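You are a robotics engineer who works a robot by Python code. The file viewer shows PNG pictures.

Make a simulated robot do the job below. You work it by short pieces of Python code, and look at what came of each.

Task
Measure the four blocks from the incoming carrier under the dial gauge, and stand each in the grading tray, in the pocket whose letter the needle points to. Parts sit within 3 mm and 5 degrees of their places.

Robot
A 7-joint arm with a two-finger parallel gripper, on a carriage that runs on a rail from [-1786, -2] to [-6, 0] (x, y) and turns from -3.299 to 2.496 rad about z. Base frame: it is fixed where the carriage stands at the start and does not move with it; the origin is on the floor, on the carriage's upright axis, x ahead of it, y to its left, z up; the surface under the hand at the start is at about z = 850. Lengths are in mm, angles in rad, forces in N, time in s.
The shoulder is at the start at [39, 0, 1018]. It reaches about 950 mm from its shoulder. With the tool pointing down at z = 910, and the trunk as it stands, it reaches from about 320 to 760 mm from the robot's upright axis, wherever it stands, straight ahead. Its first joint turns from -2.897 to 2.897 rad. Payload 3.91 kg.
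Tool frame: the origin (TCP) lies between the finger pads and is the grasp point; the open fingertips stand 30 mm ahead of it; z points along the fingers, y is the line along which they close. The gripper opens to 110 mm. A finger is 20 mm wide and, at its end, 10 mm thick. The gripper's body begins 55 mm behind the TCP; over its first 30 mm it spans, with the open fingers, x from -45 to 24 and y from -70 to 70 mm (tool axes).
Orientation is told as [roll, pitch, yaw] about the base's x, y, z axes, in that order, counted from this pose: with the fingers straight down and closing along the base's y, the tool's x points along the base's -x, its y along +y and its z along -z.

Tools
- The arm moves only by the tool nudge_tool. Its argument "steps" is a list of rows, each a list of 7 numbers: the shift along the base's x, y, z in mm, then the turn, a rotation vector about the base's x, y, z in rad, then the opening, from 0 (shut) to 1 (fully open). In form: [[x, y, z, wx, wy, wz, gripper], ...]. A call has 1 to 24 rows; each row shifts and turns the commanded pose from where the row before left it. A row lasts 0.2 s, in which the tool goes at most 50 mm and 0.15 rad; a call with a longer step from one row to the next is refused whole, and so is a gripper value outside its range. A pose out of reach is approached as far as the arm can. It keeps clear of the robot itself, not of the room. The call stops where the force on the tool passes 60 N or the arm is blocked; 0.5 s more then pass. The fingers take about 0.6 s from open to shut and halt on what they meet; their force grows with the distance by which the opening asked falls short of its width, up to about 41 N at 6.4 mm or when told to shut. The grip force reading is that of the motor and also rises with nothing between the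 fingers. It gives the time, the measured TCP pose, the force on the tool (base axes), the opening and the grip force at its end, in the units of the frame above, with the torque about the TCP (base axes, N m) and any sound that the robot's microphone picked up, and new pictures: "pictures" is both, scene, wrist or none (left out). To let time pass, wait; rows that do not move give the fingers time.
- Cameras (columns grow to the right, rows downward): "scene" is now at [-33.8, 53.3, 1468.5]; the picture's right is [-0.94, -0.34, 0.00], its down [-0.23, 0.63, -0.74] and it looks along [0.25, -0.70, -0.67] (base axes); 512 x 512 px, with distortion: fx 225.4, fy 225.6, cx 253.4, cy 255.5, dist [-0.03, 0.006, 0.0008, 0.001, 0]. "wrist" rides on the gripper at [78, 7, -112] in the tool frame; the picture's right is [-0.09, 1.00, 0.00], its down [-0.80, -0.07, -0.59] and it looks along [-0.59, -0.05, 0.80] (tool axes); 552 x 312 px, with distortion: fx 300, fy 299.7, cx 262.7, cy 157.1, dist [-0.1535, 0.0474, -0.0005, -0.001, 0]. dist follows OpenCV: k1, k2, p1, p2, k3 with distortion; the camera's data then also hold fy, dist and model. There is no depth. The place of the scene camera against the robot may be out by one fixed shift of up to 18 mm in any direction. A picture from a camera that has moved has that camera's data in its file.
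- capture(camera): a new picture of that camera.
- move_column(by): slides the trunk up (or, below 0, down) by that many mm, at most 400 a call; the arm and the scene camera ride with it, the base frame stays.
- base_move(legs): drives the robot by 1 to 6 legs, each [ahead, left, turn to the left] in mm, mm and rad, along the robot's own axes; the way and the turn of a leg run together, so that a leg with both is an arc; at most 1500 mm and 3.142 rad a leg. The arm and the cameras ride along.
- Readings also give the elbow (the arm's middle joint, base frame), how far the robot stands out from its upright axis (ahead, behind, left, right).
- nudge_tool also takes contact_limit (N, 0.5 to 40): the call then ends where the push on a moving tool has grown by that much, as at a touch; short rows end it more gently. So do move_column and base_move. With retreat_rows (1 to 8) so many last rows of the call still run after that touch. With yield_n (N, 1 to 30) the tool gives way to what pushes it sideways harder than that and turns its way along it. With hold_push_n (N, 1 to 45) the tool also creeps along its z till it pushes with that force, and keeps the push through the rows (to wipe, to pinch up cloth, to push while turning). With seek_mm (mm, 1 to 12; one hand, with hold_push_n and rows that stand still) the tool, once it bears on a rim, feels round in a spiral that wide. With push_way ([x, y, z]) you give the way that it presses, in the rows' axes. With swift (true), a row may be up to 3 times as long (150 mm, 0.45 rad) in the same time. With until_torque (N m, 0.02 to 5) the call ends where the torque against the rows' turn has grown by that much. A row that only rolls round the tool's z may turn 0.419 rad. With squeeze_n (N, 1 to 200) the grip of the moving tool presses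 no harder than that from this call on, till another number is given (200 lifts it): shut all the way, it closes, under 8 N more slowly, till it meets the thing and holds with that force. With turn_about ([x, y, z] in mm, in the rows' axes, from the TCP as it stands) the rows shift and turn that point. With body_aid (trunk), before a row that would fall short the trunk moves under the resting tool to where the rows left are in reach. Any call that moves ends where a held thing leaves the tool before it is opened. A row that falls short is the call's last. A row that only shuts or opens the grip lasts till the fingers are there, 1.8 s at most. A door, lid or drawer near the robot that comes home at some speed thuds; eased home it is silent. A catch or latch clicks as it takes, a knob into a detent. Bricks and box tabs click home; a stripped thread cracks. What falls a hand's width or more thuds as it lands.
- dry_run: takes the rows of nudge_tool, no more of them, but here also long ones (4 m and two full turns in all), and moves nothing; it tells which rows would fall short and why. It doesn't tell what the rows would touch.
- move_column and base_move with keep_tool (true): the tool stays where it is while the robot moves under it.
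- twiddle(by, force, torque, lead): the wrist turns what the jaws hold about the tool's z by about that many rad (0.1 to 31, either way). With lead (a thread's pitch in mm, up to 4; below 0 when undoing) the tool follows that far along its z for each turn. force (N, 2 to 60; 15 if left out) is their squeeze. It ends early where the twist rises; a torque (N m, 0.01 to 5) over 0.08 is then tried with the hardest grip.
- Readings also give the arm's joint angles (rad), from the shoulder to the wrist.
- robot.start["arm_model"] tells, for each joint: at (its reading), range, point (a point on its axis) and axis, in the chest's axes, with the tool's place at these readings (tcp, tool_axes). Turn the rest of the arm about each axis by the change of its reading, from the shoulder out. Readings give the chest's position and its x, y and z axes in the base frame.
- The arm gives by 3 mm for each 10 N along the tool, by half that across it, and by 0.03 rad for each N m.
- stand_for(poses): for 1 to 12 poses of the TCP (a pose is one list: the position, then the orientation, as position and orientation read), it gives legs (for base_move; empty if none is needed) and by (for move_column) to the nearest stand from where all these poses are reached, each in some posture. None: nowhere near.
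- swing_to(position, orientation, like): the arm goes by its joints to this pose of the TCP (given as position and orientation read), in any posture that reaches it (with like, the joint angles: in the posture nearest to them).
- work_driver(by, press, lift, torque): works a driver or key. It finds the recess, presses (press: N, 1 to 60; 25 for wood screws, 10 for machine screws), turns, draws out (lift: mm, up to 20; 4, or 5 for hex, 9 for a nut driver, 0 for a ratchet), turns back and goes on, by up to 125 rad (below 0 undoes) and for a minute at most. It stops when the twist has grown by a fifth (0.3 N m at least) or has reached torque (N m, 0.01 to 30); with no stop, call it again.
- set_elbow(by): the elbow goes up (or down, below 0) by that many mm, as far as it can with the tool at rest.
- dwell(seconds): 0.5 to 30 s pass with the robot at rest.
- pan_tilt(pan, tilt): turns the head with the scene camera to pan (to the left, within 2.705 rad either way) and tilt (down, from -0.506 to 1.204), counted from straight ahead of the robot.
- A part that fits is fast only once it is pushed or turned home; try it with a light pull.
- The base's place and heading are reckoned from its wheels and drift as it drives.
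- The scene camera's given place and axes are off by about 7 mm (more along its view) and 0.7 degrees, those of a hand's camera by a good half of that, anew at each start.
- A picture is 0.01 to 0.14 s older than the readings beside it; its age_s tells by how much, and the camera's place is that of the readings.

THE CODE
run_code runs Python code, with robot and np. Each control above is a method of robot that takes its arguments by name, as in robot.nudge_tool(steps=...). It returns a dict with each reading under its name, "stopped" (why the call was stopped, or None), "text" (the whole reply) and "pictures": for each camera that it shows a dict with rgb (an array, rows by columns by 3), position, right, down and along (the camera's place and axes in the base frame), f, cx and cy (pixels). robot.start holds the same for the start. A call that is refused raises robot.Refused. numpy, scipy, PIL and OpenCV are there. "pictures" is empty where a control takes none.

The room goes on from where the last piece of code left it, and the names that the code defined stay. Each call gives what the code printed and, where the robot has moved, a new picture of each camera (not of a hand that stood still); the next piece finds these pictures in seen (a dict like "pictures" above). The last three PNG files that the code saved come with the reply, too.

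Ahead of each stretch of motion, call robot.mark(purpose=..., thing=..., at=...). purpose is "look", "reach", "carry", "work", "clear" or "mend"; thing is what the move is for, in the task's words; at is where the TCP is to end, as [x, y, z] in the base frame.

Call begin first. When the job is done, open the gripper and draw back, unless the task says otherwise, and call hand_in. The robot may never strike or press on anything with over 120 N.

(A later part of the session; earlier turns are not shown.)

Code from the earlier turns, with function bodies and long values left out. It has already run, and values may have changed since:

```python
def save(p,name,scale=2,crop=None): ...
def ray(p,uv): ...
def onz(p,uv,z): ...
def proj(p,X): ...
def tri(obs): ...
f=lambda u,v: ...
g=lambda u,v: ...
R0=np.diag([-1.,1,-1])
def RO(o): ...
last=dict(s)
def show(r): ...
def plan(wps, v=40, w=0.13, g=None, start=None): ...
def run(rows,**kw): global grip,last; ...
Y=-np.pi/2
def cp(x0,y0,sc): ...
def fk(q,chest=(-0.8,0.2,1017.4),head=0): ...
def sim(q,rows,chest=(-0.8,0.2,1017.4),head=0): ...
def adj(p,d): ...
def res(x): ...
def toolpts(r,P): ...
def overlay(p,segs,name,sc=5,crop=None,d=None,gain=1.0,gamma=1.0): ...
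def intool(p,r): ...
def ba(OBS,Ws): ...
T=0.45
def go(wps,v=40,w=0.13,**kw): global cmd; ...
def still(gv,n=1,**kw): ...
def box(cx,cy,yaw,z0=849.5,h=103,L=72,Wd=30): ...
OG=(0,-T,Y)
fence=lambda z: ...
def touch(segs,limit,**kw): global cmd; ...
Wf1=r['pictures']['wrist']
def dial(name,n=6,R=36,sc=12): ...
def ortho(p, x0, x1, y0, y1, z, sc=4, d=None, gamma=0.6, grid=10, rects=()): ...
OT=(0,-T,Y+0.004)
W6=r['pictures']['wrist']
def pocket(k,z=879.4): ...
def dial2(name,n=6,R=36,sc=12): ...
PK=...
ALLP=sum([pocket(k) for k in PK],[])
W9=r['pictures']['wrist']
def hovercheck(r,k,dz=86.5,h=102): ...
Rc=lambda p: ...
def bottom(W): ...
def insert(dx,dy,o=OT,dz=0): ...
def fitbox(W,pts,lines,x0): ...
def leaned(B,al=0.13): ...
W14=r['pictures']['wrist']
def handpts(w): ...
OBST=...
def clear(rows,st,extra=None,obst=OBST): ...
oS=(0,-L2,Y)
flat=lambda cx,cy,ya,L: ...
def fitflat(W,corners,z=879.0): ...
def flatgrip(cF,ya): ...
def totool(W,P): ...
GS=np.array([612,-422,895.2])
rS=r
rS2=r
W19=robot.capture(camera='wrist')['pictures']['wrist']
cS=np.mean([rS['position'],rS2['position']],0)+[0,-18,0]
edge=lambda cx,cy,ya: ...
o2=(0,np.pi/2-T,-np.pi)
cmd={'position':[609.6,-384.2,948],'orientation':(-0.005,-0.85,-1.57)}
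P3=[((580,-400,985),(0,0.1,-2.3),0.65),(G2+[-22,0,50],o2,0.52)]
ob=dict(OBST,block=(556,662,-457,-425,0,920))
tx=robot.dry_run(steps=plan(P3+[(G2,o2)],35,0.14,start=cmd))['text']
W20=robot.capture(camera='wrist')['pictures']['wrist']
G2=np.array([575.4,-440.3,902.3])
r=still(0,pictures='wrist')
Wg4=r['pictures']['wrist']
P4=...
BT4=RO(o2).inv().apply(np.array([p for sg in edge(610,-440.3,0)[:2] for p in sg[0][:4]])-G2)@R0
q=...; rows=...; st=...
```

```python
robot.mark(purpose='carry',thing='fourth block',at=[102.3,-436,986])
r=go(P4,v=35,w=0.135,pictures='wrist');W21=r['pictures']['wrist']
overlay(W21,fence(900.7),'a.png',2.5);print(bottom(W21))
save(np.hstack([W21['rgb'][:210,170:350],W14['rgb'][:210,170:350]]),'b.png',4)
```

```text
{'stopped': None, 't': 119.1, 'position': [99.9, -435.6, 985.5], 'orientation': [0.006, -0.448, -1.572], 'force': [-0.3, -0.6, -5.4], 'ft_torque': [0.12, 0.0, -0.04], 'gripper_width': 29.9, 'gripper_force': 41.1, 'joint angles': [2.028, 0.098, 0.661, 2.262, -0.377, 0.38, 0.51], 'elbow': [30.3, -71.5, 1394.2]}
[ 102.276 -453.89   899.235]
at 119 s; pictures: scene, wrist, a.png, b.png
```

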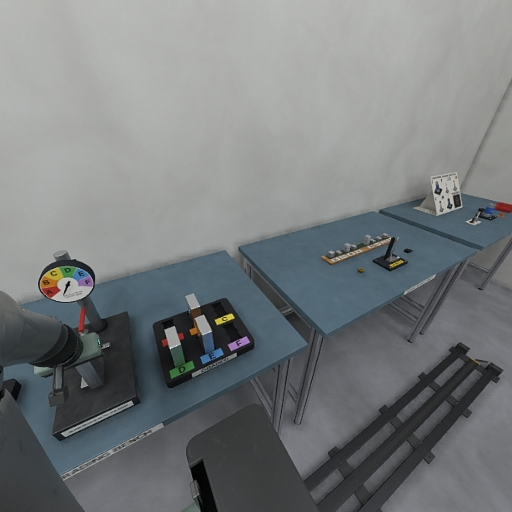

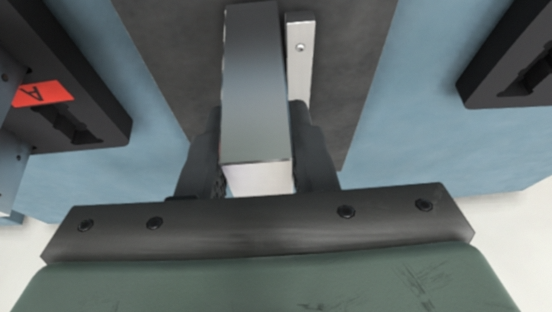

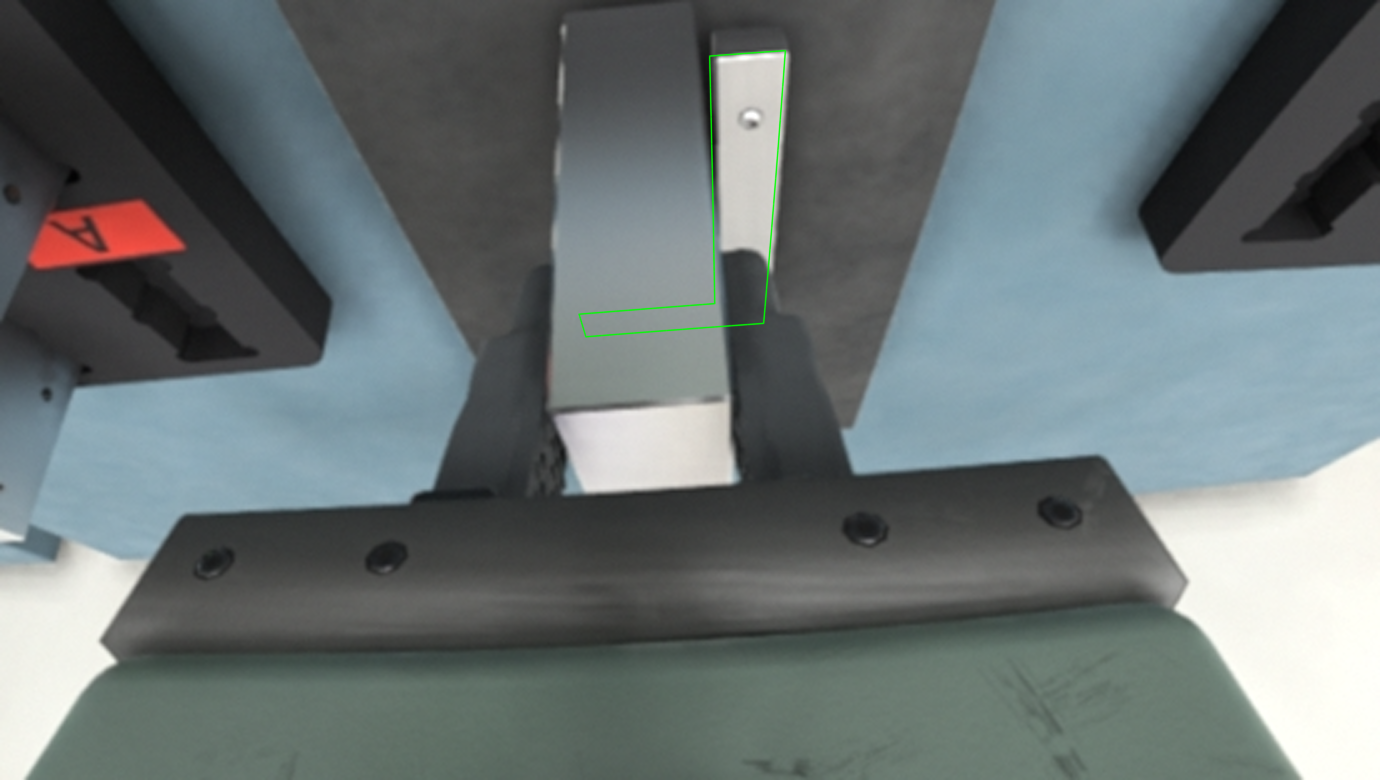

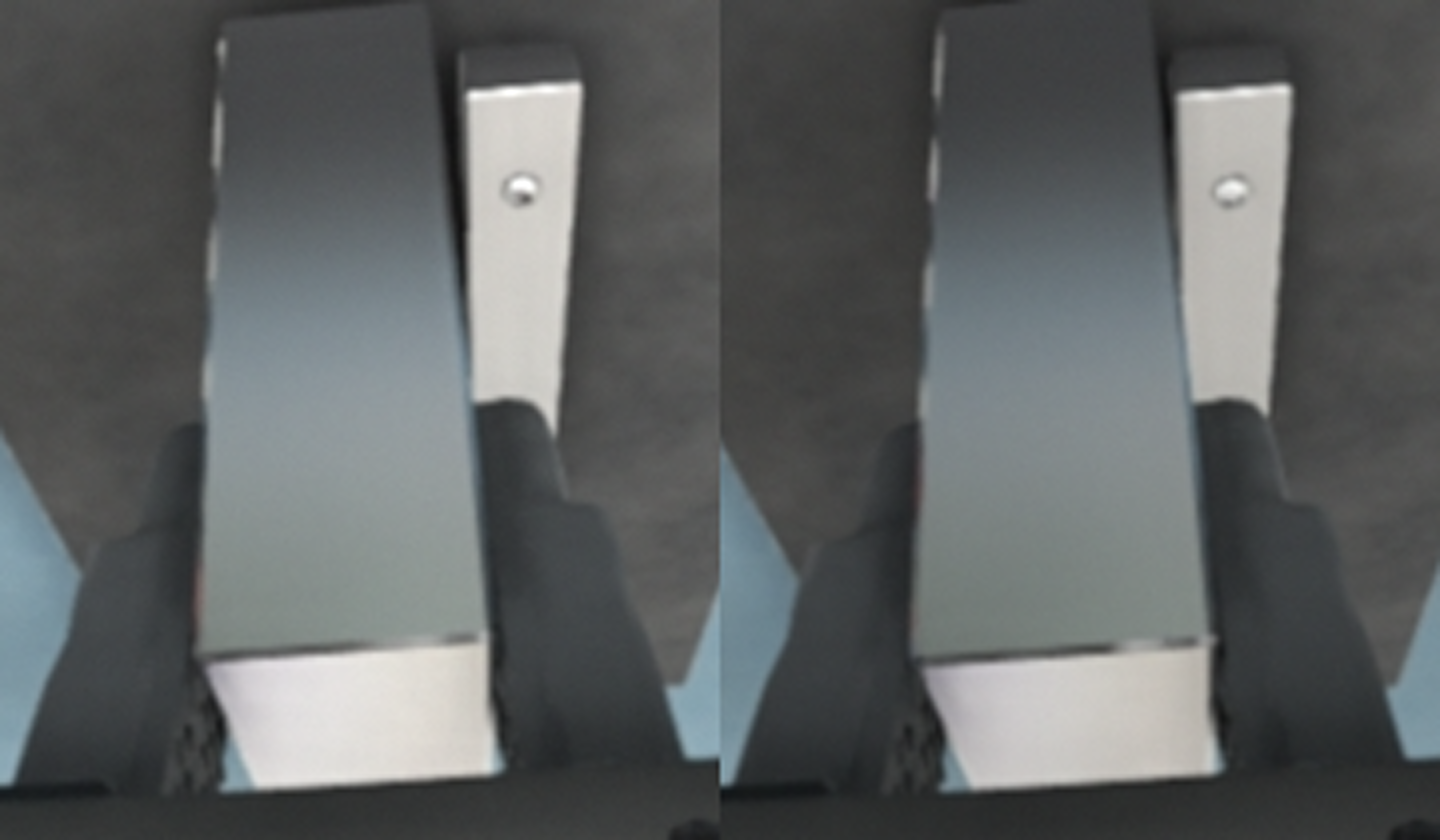

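```python
robot.mark(purpose='work',thing='fourth block under the dial gauge',at=[104.4,-487.3,975.4])
r=touch([((103.5,-443,977.2),OG,4),((105,-481,977.2),OG,5),((105.2,-488.3,976.9),OG,1.3)],8,pictures='both')
save(r['pictures']['wrist'],'a.png',2.5);dial('b.png',2)
```

```text
{'stopped': None, 't': 122.8, 'position': [105.6, -485.9, 976.0], 'orientation': [0.001, -0.45, -1.571], 'force': [-0.5, 4.7, -2.8], 'ft_torque': [0.26, 0.02, 0.02], 'gripper_width': 29.9, 'gripper_force': 40.9, 'joint angles': [1.916, 0.244, 0.571, 2.121, -0.539, 0.419, 0.634], 'elbow': [14.7, -123.7, 1379.7]}
at 123 s; pictures: scene, wrist, a.png, b.png
```

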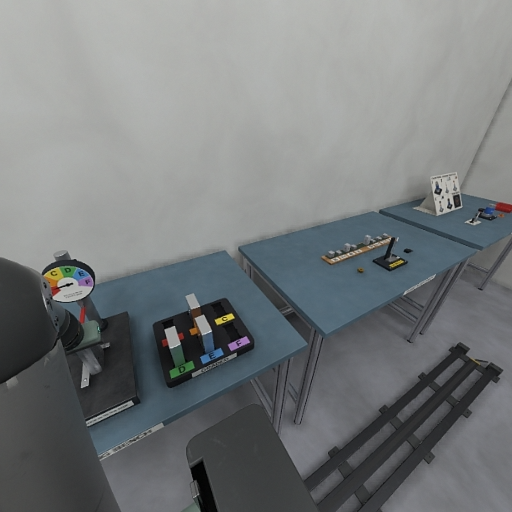

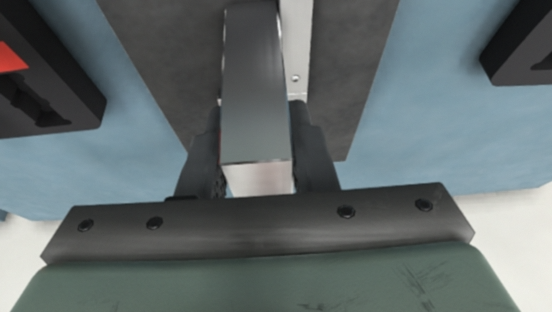

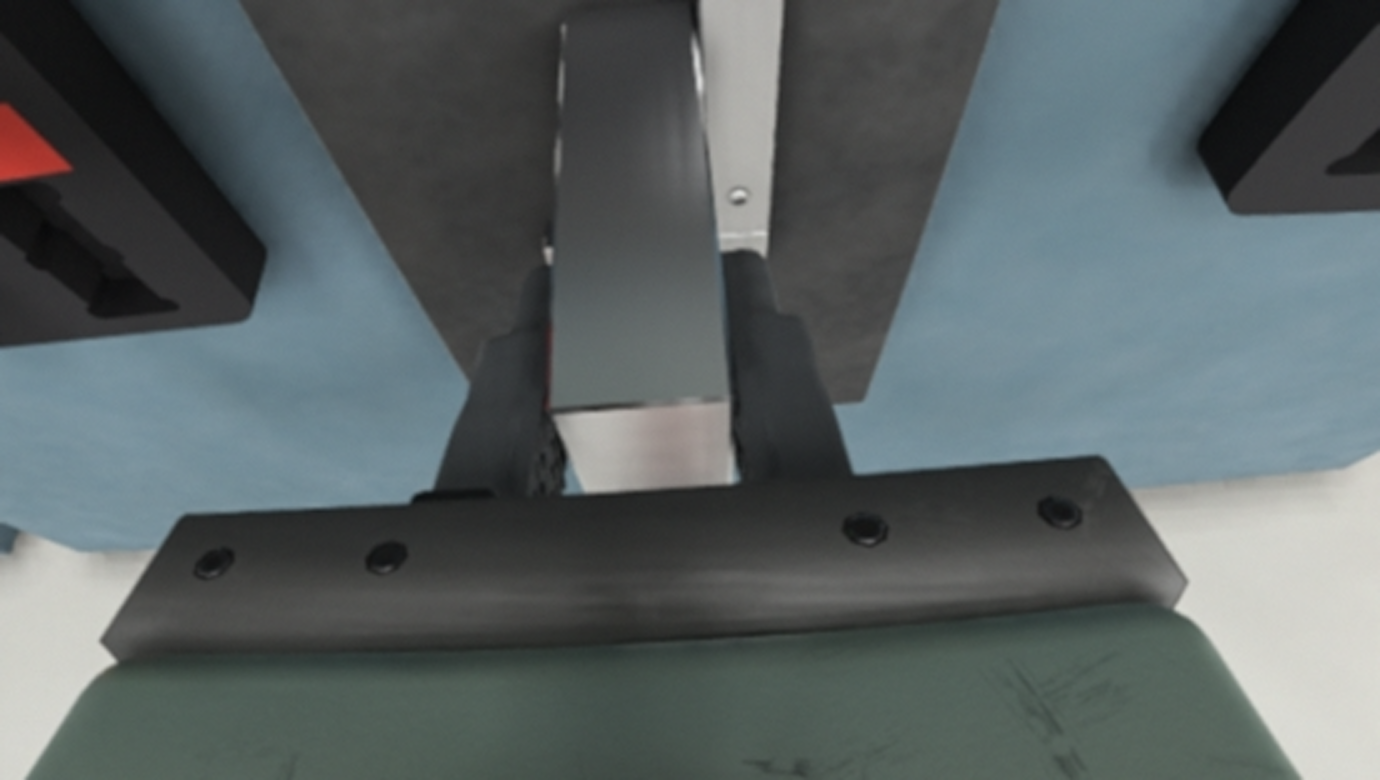

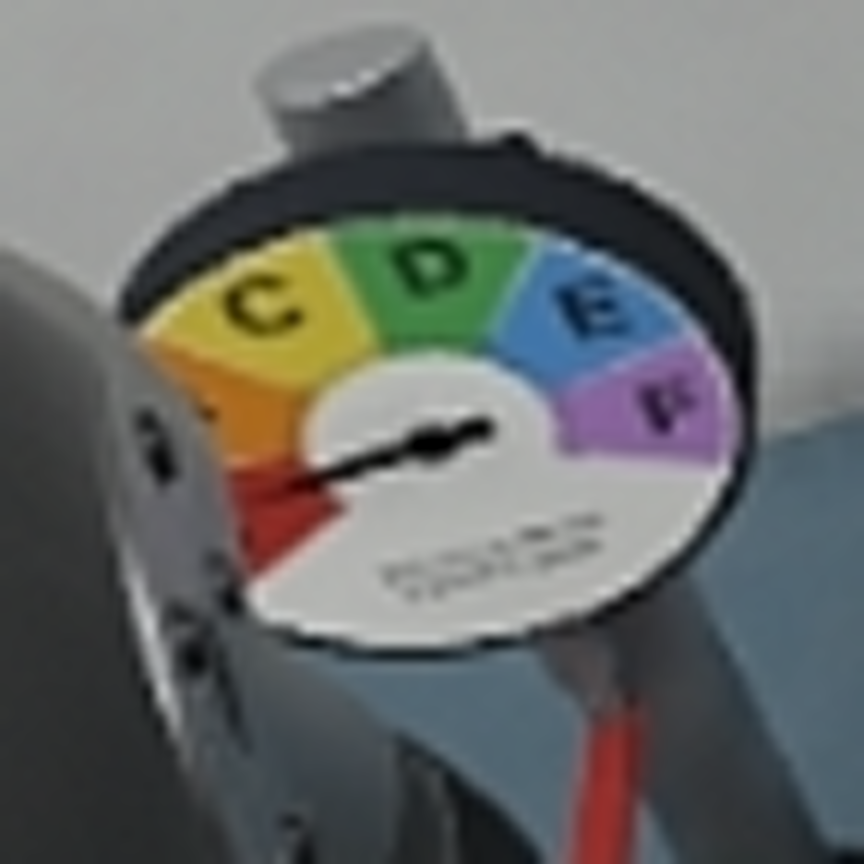

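```python
r=run([[0,0.9,-0.6,0,0,0,0]]+[[0,0,0,0,0,0,0.36]]*5,pictures='both');rf4=r;Wf4=r['pictures']['wrist']
cmd={'position':[105.2,-486.8,975.9],'orientation':OG}
dial2('a.png',sc=10);save(np.hstack([Wf4['rgb'][:210,170:370],Wf1['rgb'][:210,170:370]]),'b.png',4);print(bottom(Wf4),bottom(Wf1))
```

```text
{'stopped': None, 't': 124.4, 'position': [103.4, -487.2, 975.8], 'orientation': [0.0, -0.45, -1.57], 'force': [0.1, 0.1, -0.3], 'ft_torque': [0.0, 0.02, 0.04], 'gripper_width': 40.0, 'gripper_force': 0.1, 'joint angles': [1.916, 0.246, 0.569, 2.119, -0.539, 0.419, 0.632], 'elbow': [17.9, -123.7, 1381.9]}
[ 104.447 -505.709  889.081] [ 103.821 -505.819  887.539]
at 124 s; pictures: scene, wrist, a.png, b.png
```

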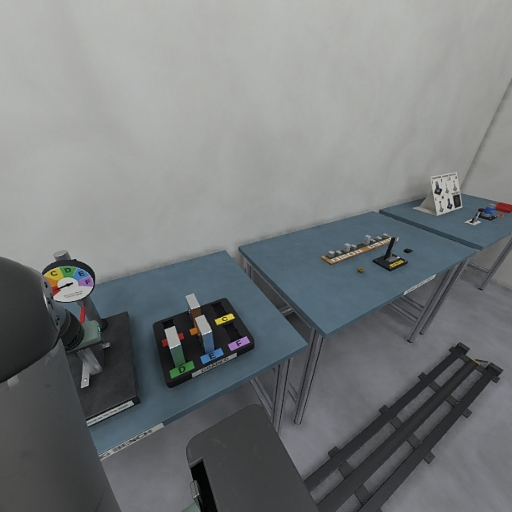

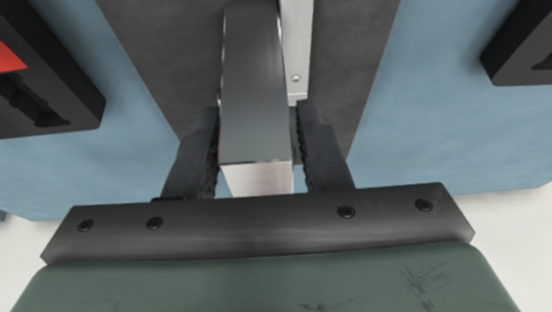

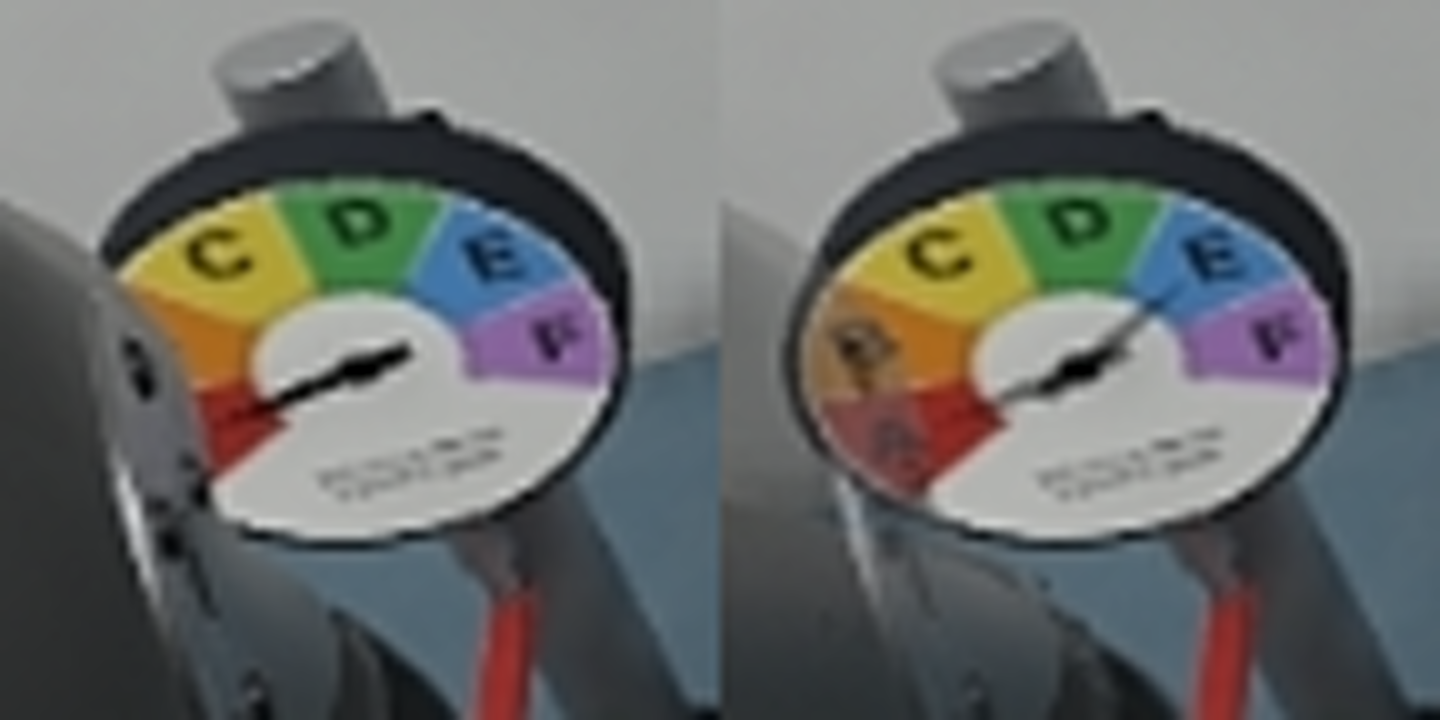

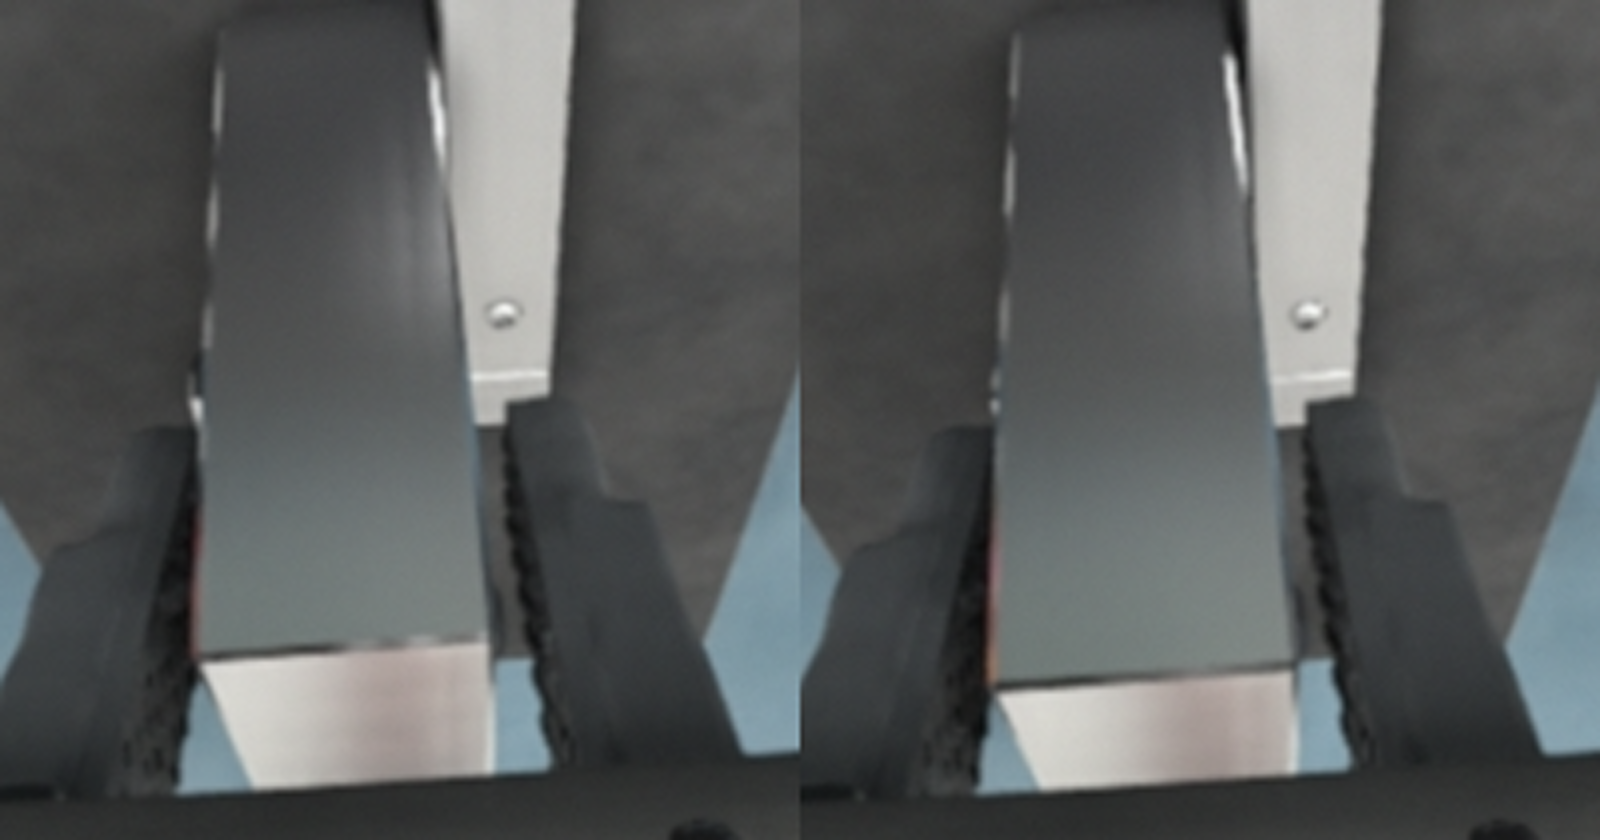

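```python
cmd={'position':[104.6,-487.3,975.2],'orientation':OG}
robot.mark(purpose='reach',thing='fourth block',at=cmd['position'])
r=still(0)
robot.mark(purpose='carry',thing='fourth block to pocket A',at=[-104.8,-525.6,945])
r=go([((72,-480,977.3),OG),((30,-490,1000),OG),((-72,-524,998),OT),((-104.8,-525.6,978),OT)],v=30,pictures='both');W22=r['pictures']['wrist']
hovercheck(r,'A',h=103);print(bottom(W22))
save(np.hstack([W22['rgb'][:210,130:370],W9['rgb'][:210,130:370]]),'c.png',3)
```

```text
{'stopped': None, 't': 125.0, 'position': [103.5, -487.2, 975.8], 'orientation': [0.0, -0.45, -1.57], 'force': [0.2, 0.7, -0.3], 'ft_torque': [0.04, -0.01, 0.01], 'gripper_width': 29.8, 'gripper_force': 40.9, 'joint angles': [1.916, 0.246, 0.569, 2.119, -0.539, 0.419, 0.632], 'elbow': [17.9, -123.7, 1381.9]}
{'stopped': None, 't': 127.5, 'position': [-105.3, -525.1, 978.7], 'orientation': [0.006, -0.454, -1.57], 'force': [1.1, -0.5, -5.7], 'ft_torque': [0.1, 0.03, -0.02], 'gripper_width': 29.9, 'gripper_force': 41.1, 'joint angles': [2.438, 0.4, 0.663, 1.939, -0.251, 0.454, -0.098], 'elbow': [-78.7, -130.9, 1354.9]}
camera [ -97.819 -404.47  1045.779]
[-104.749 -544.376  890.853]
at 127 s; pictures: scene, wrist, a.png, b.png, c.png
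```

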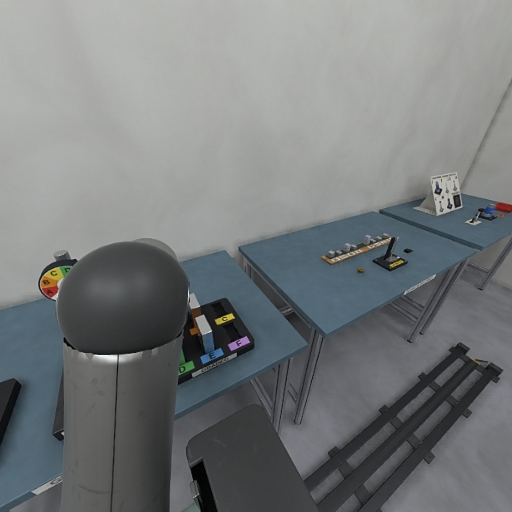

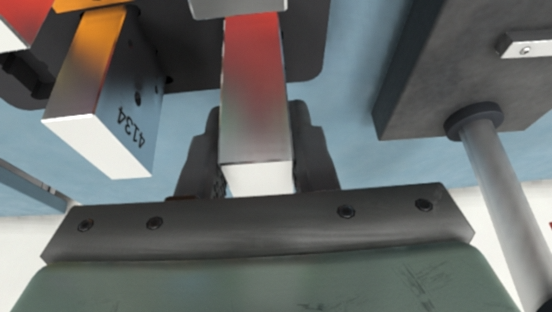

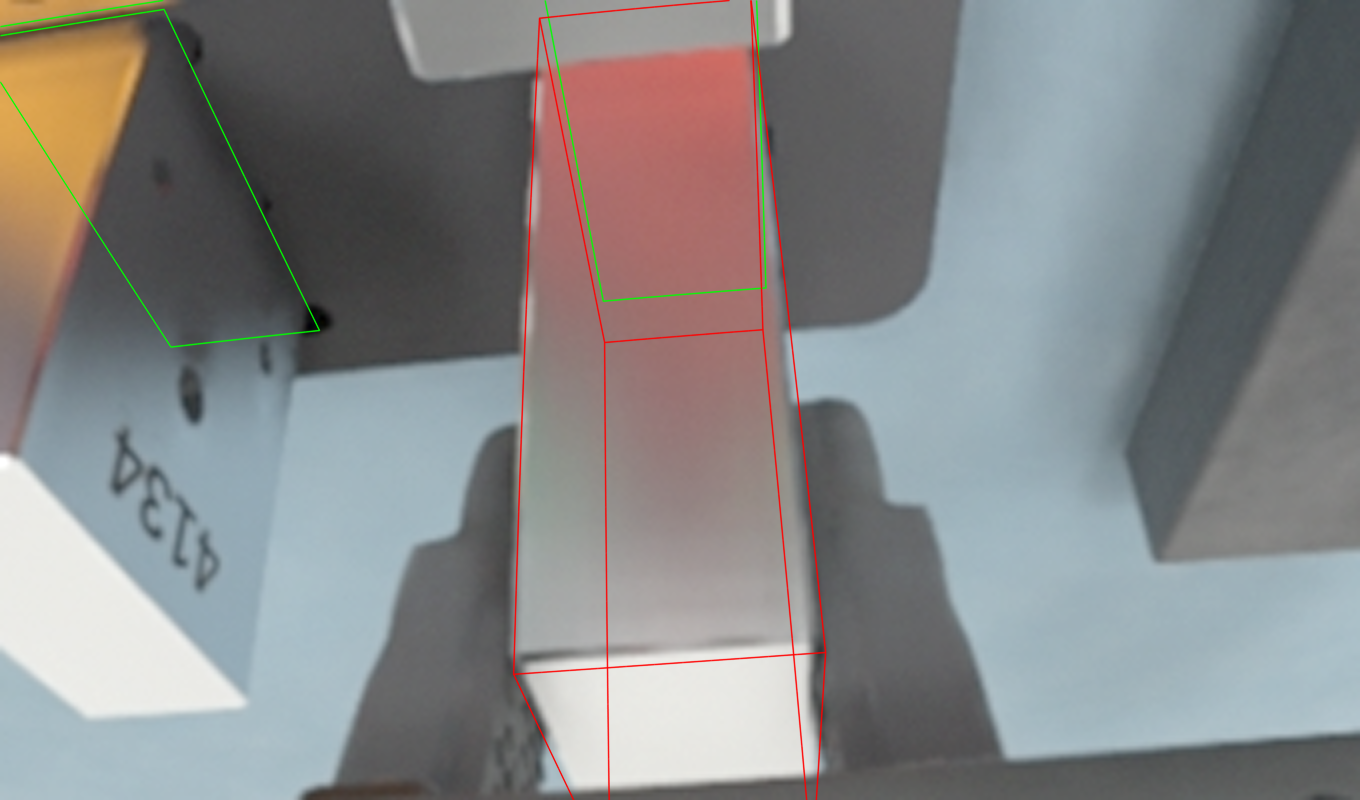

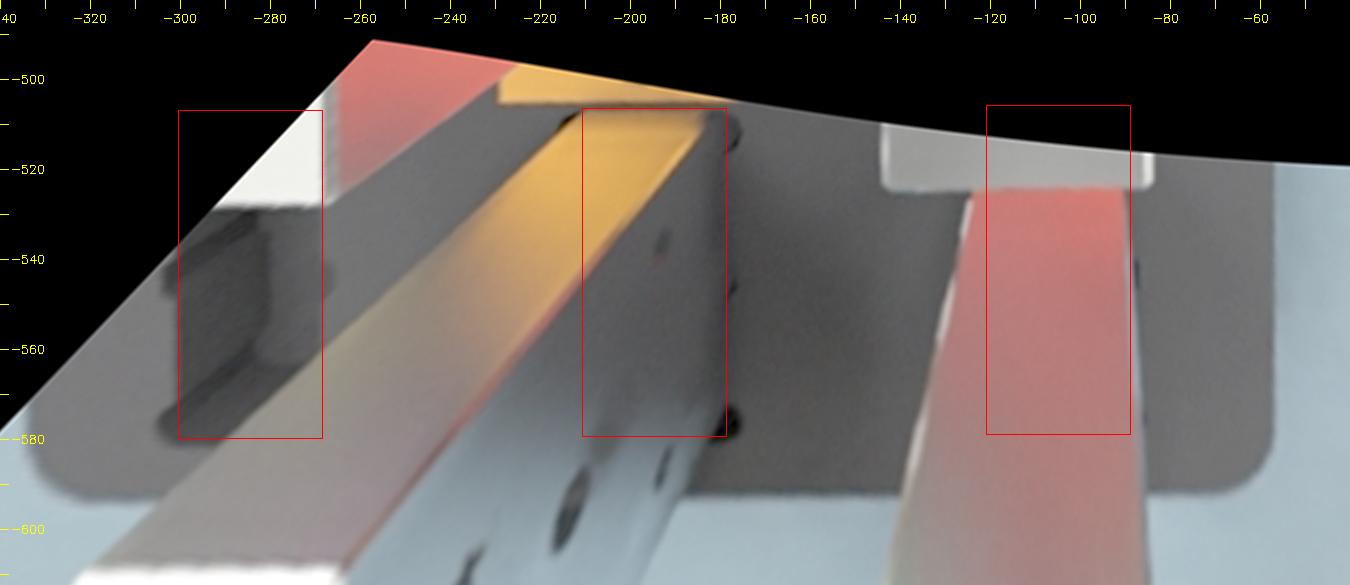

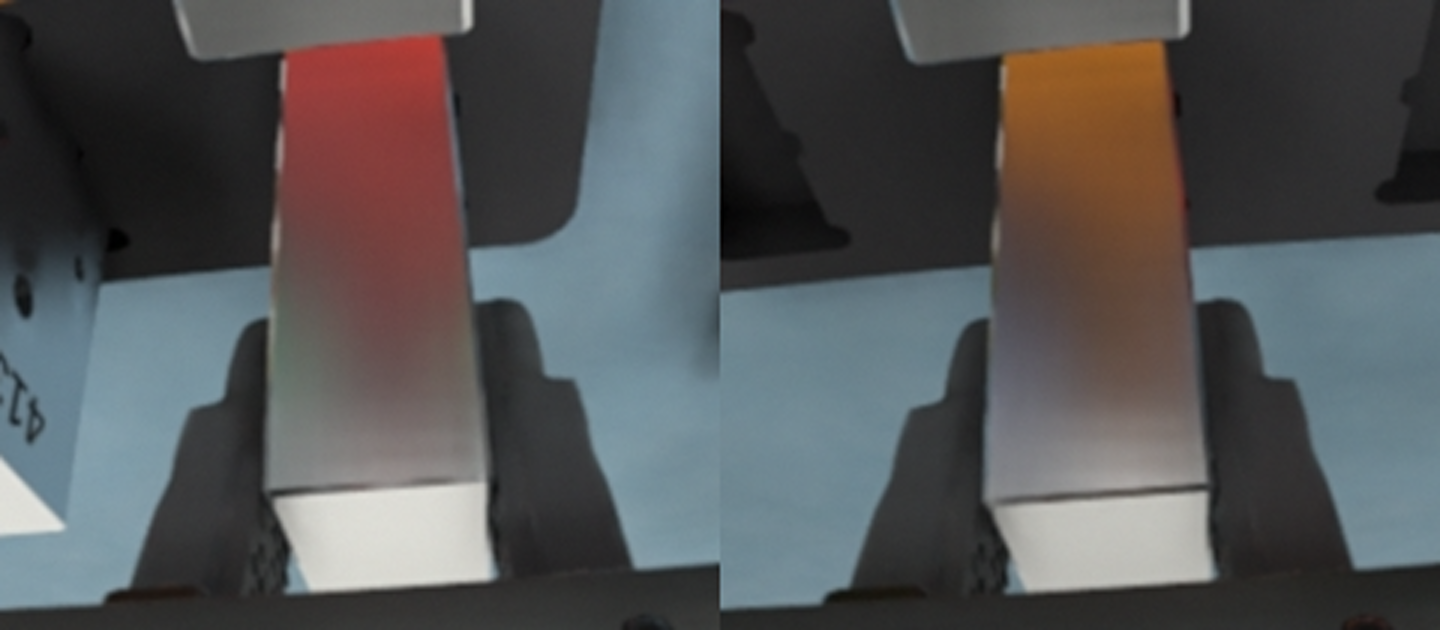

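```python
r=insert(-0.6,0.1);save(r['pictures']['wrist'],'a.png',2.5)
```

```text
{'stopped': "stopped in row 17: the force on the tool changed by as much as was asked; the commanded pose now lies on the row's line, as far along as the tool got", 't': 131.5, 'position': [-104.6, -525.7, 946.5], 'orientation': [0.003, -0.453, -1.57], 'force': [0.7, -0.2, -5.0], 'ft_torque': [0.09, 0.0, 0.04], 'gripper_width': 29.9, 'gripper_force': 40.5, 'joint angles': [2.386, 0.442, 0.602, 1.969, -0.288, 0.377, -0.07], 'elbow': [-84.8, -146.8, 1346.9]}
at 131 s; pictures: scene, wrist, a.png
```

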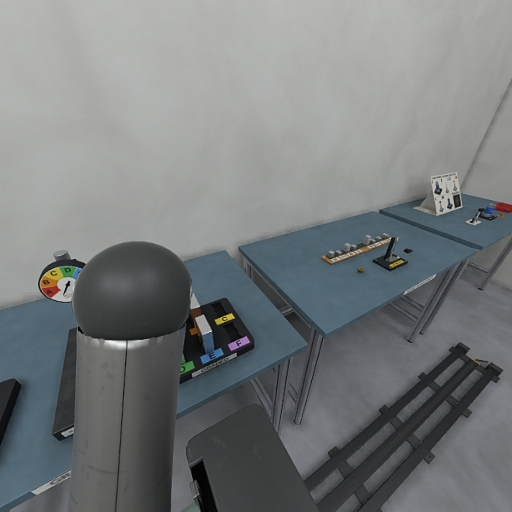

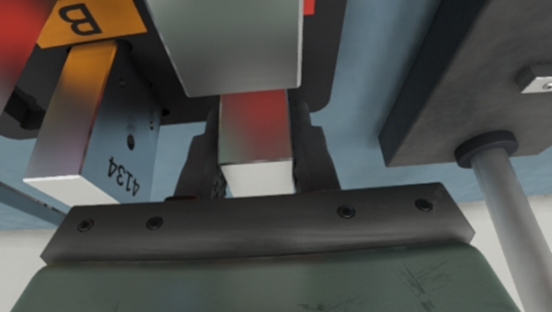

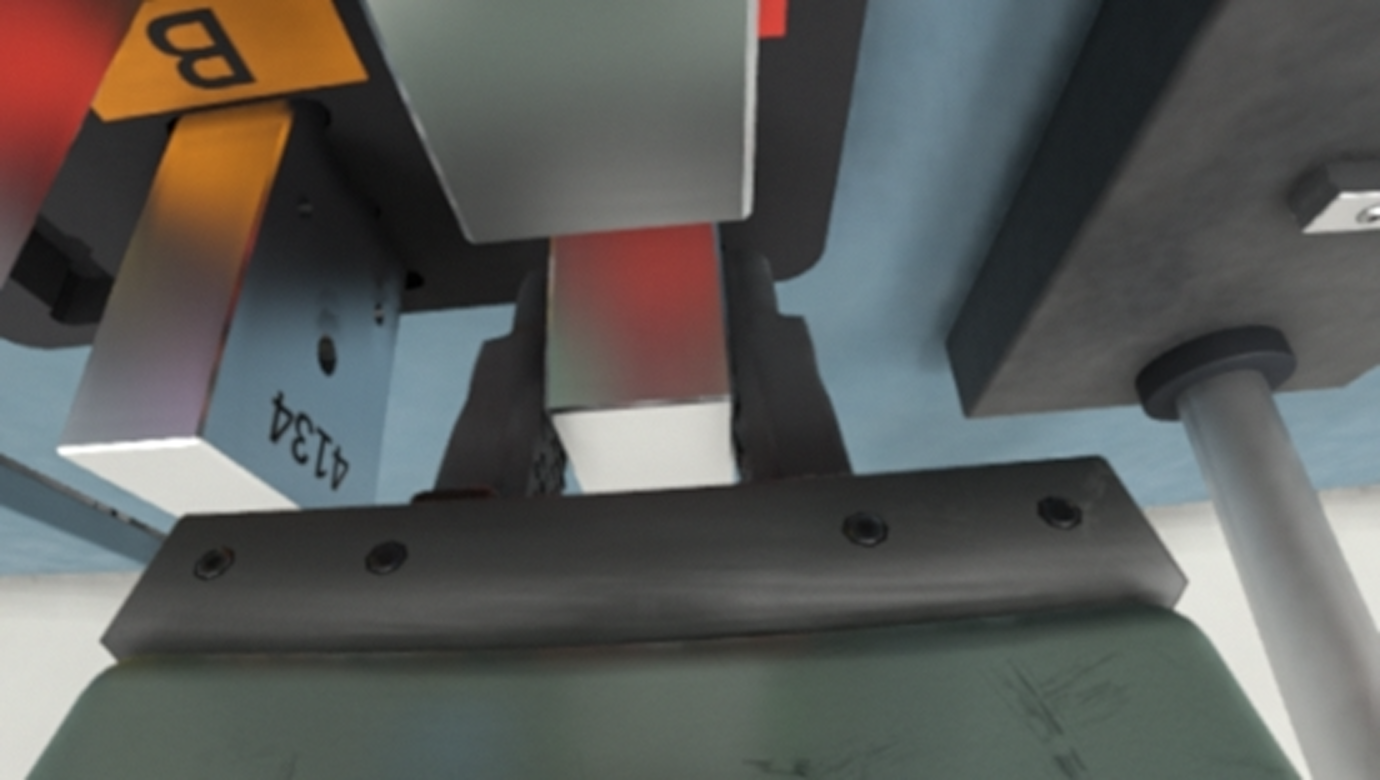

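```python
wps=[((-104.8,-502,1010),OT,0.52),((-135,-395,1110),(0,-0.25,Y),1.0)]
tx=robot.dry_run(steps=plan(wps,35,start=cmd))['text'];print(tx);assert 'every row' in tx
robot.mark(purpose='clear',thing='fourth block',at=[-135,-395,1110])
r=still(0.45)
r=go(wps,v=35,pictures='both');W23=robot.capture(camera='wrist')['pictures']['wrist']
sg=[]
for k,hh in dict(A=103,B=104,D=105.5,E=106).items(): sg+=box(*PK[k],Y+0.004,z0=858.5,h=hh,L=70)[1:2]
overlay(W23,ALLP+sg,'a.png',3.5,(40,0,440,220),gamma=0.8)
save(r['pictures']['scene'],'b.png',7,(135,275,275,400))
```

```text
every row is in reach
{'stopped': None, 't': 132.0, 'position': [-104.7, -525.9, 946.8], 'orientation': [0.003, -0.453, -1.568], 'force': [0.7, 0.4, 0.1], 'ft_torque': [-0.01, 0.03, 0.01], 'gripper_width': 49.9, 'gripper_force': 0.0, 'joint angles': [2.384, 0.443, 0.6, 1.969, -0.288, 0.377, -0.07], 'elbow': [-84.1, -146.7, 1348.4]}
{'stopped': None, 't': 133.9, 'position': [-136.0, -393.6, 1110.5], 'orientation': [0.003, -0.257, -1.573], 'force': [0.0, 0.5, -1.2], 'ft_torque': [-0.04, -0.02, 0.0], 'gripper_width': 110.0, 'gripper_force': 0.0, 'joint angles': [2.519, -0.012, 0.469, 1.937, 0.15, 0.993, -0.546], 'elbow': [23.5, -29.0, 1395.3]}
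at 134 s; pictures: scene, wrist, a.png, b.png
```

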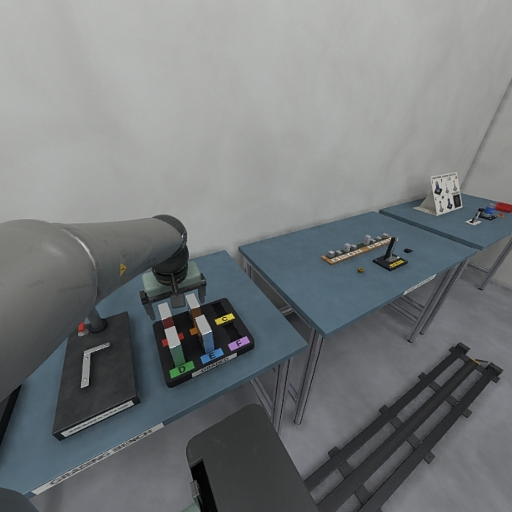

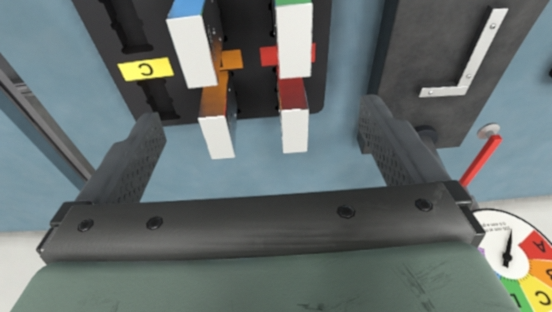

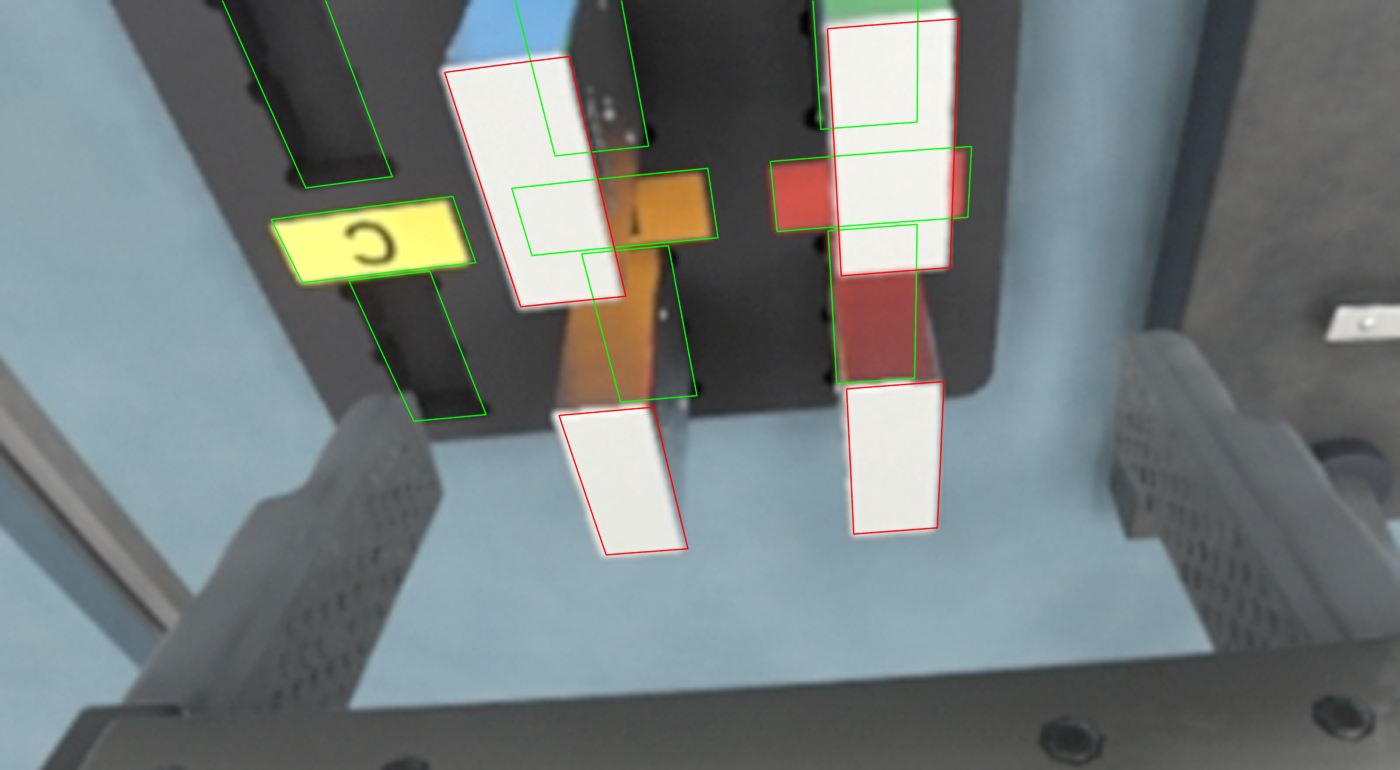

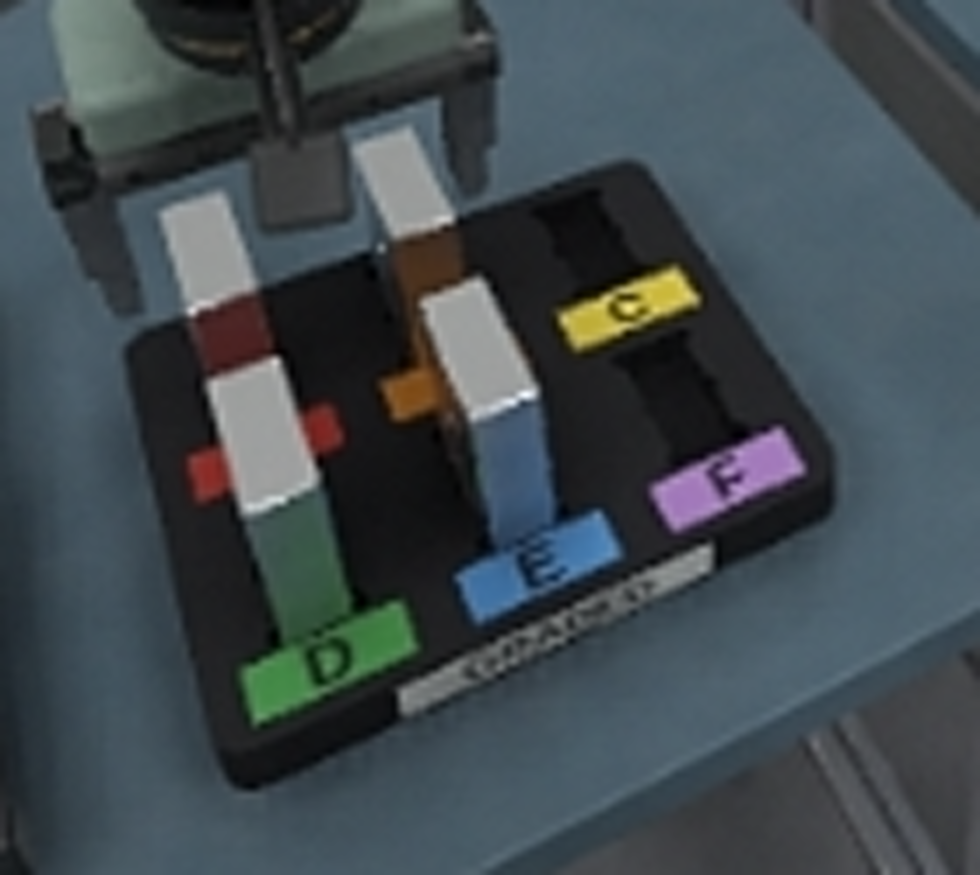

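Request:
hand_in()

```text
Handed in.
```

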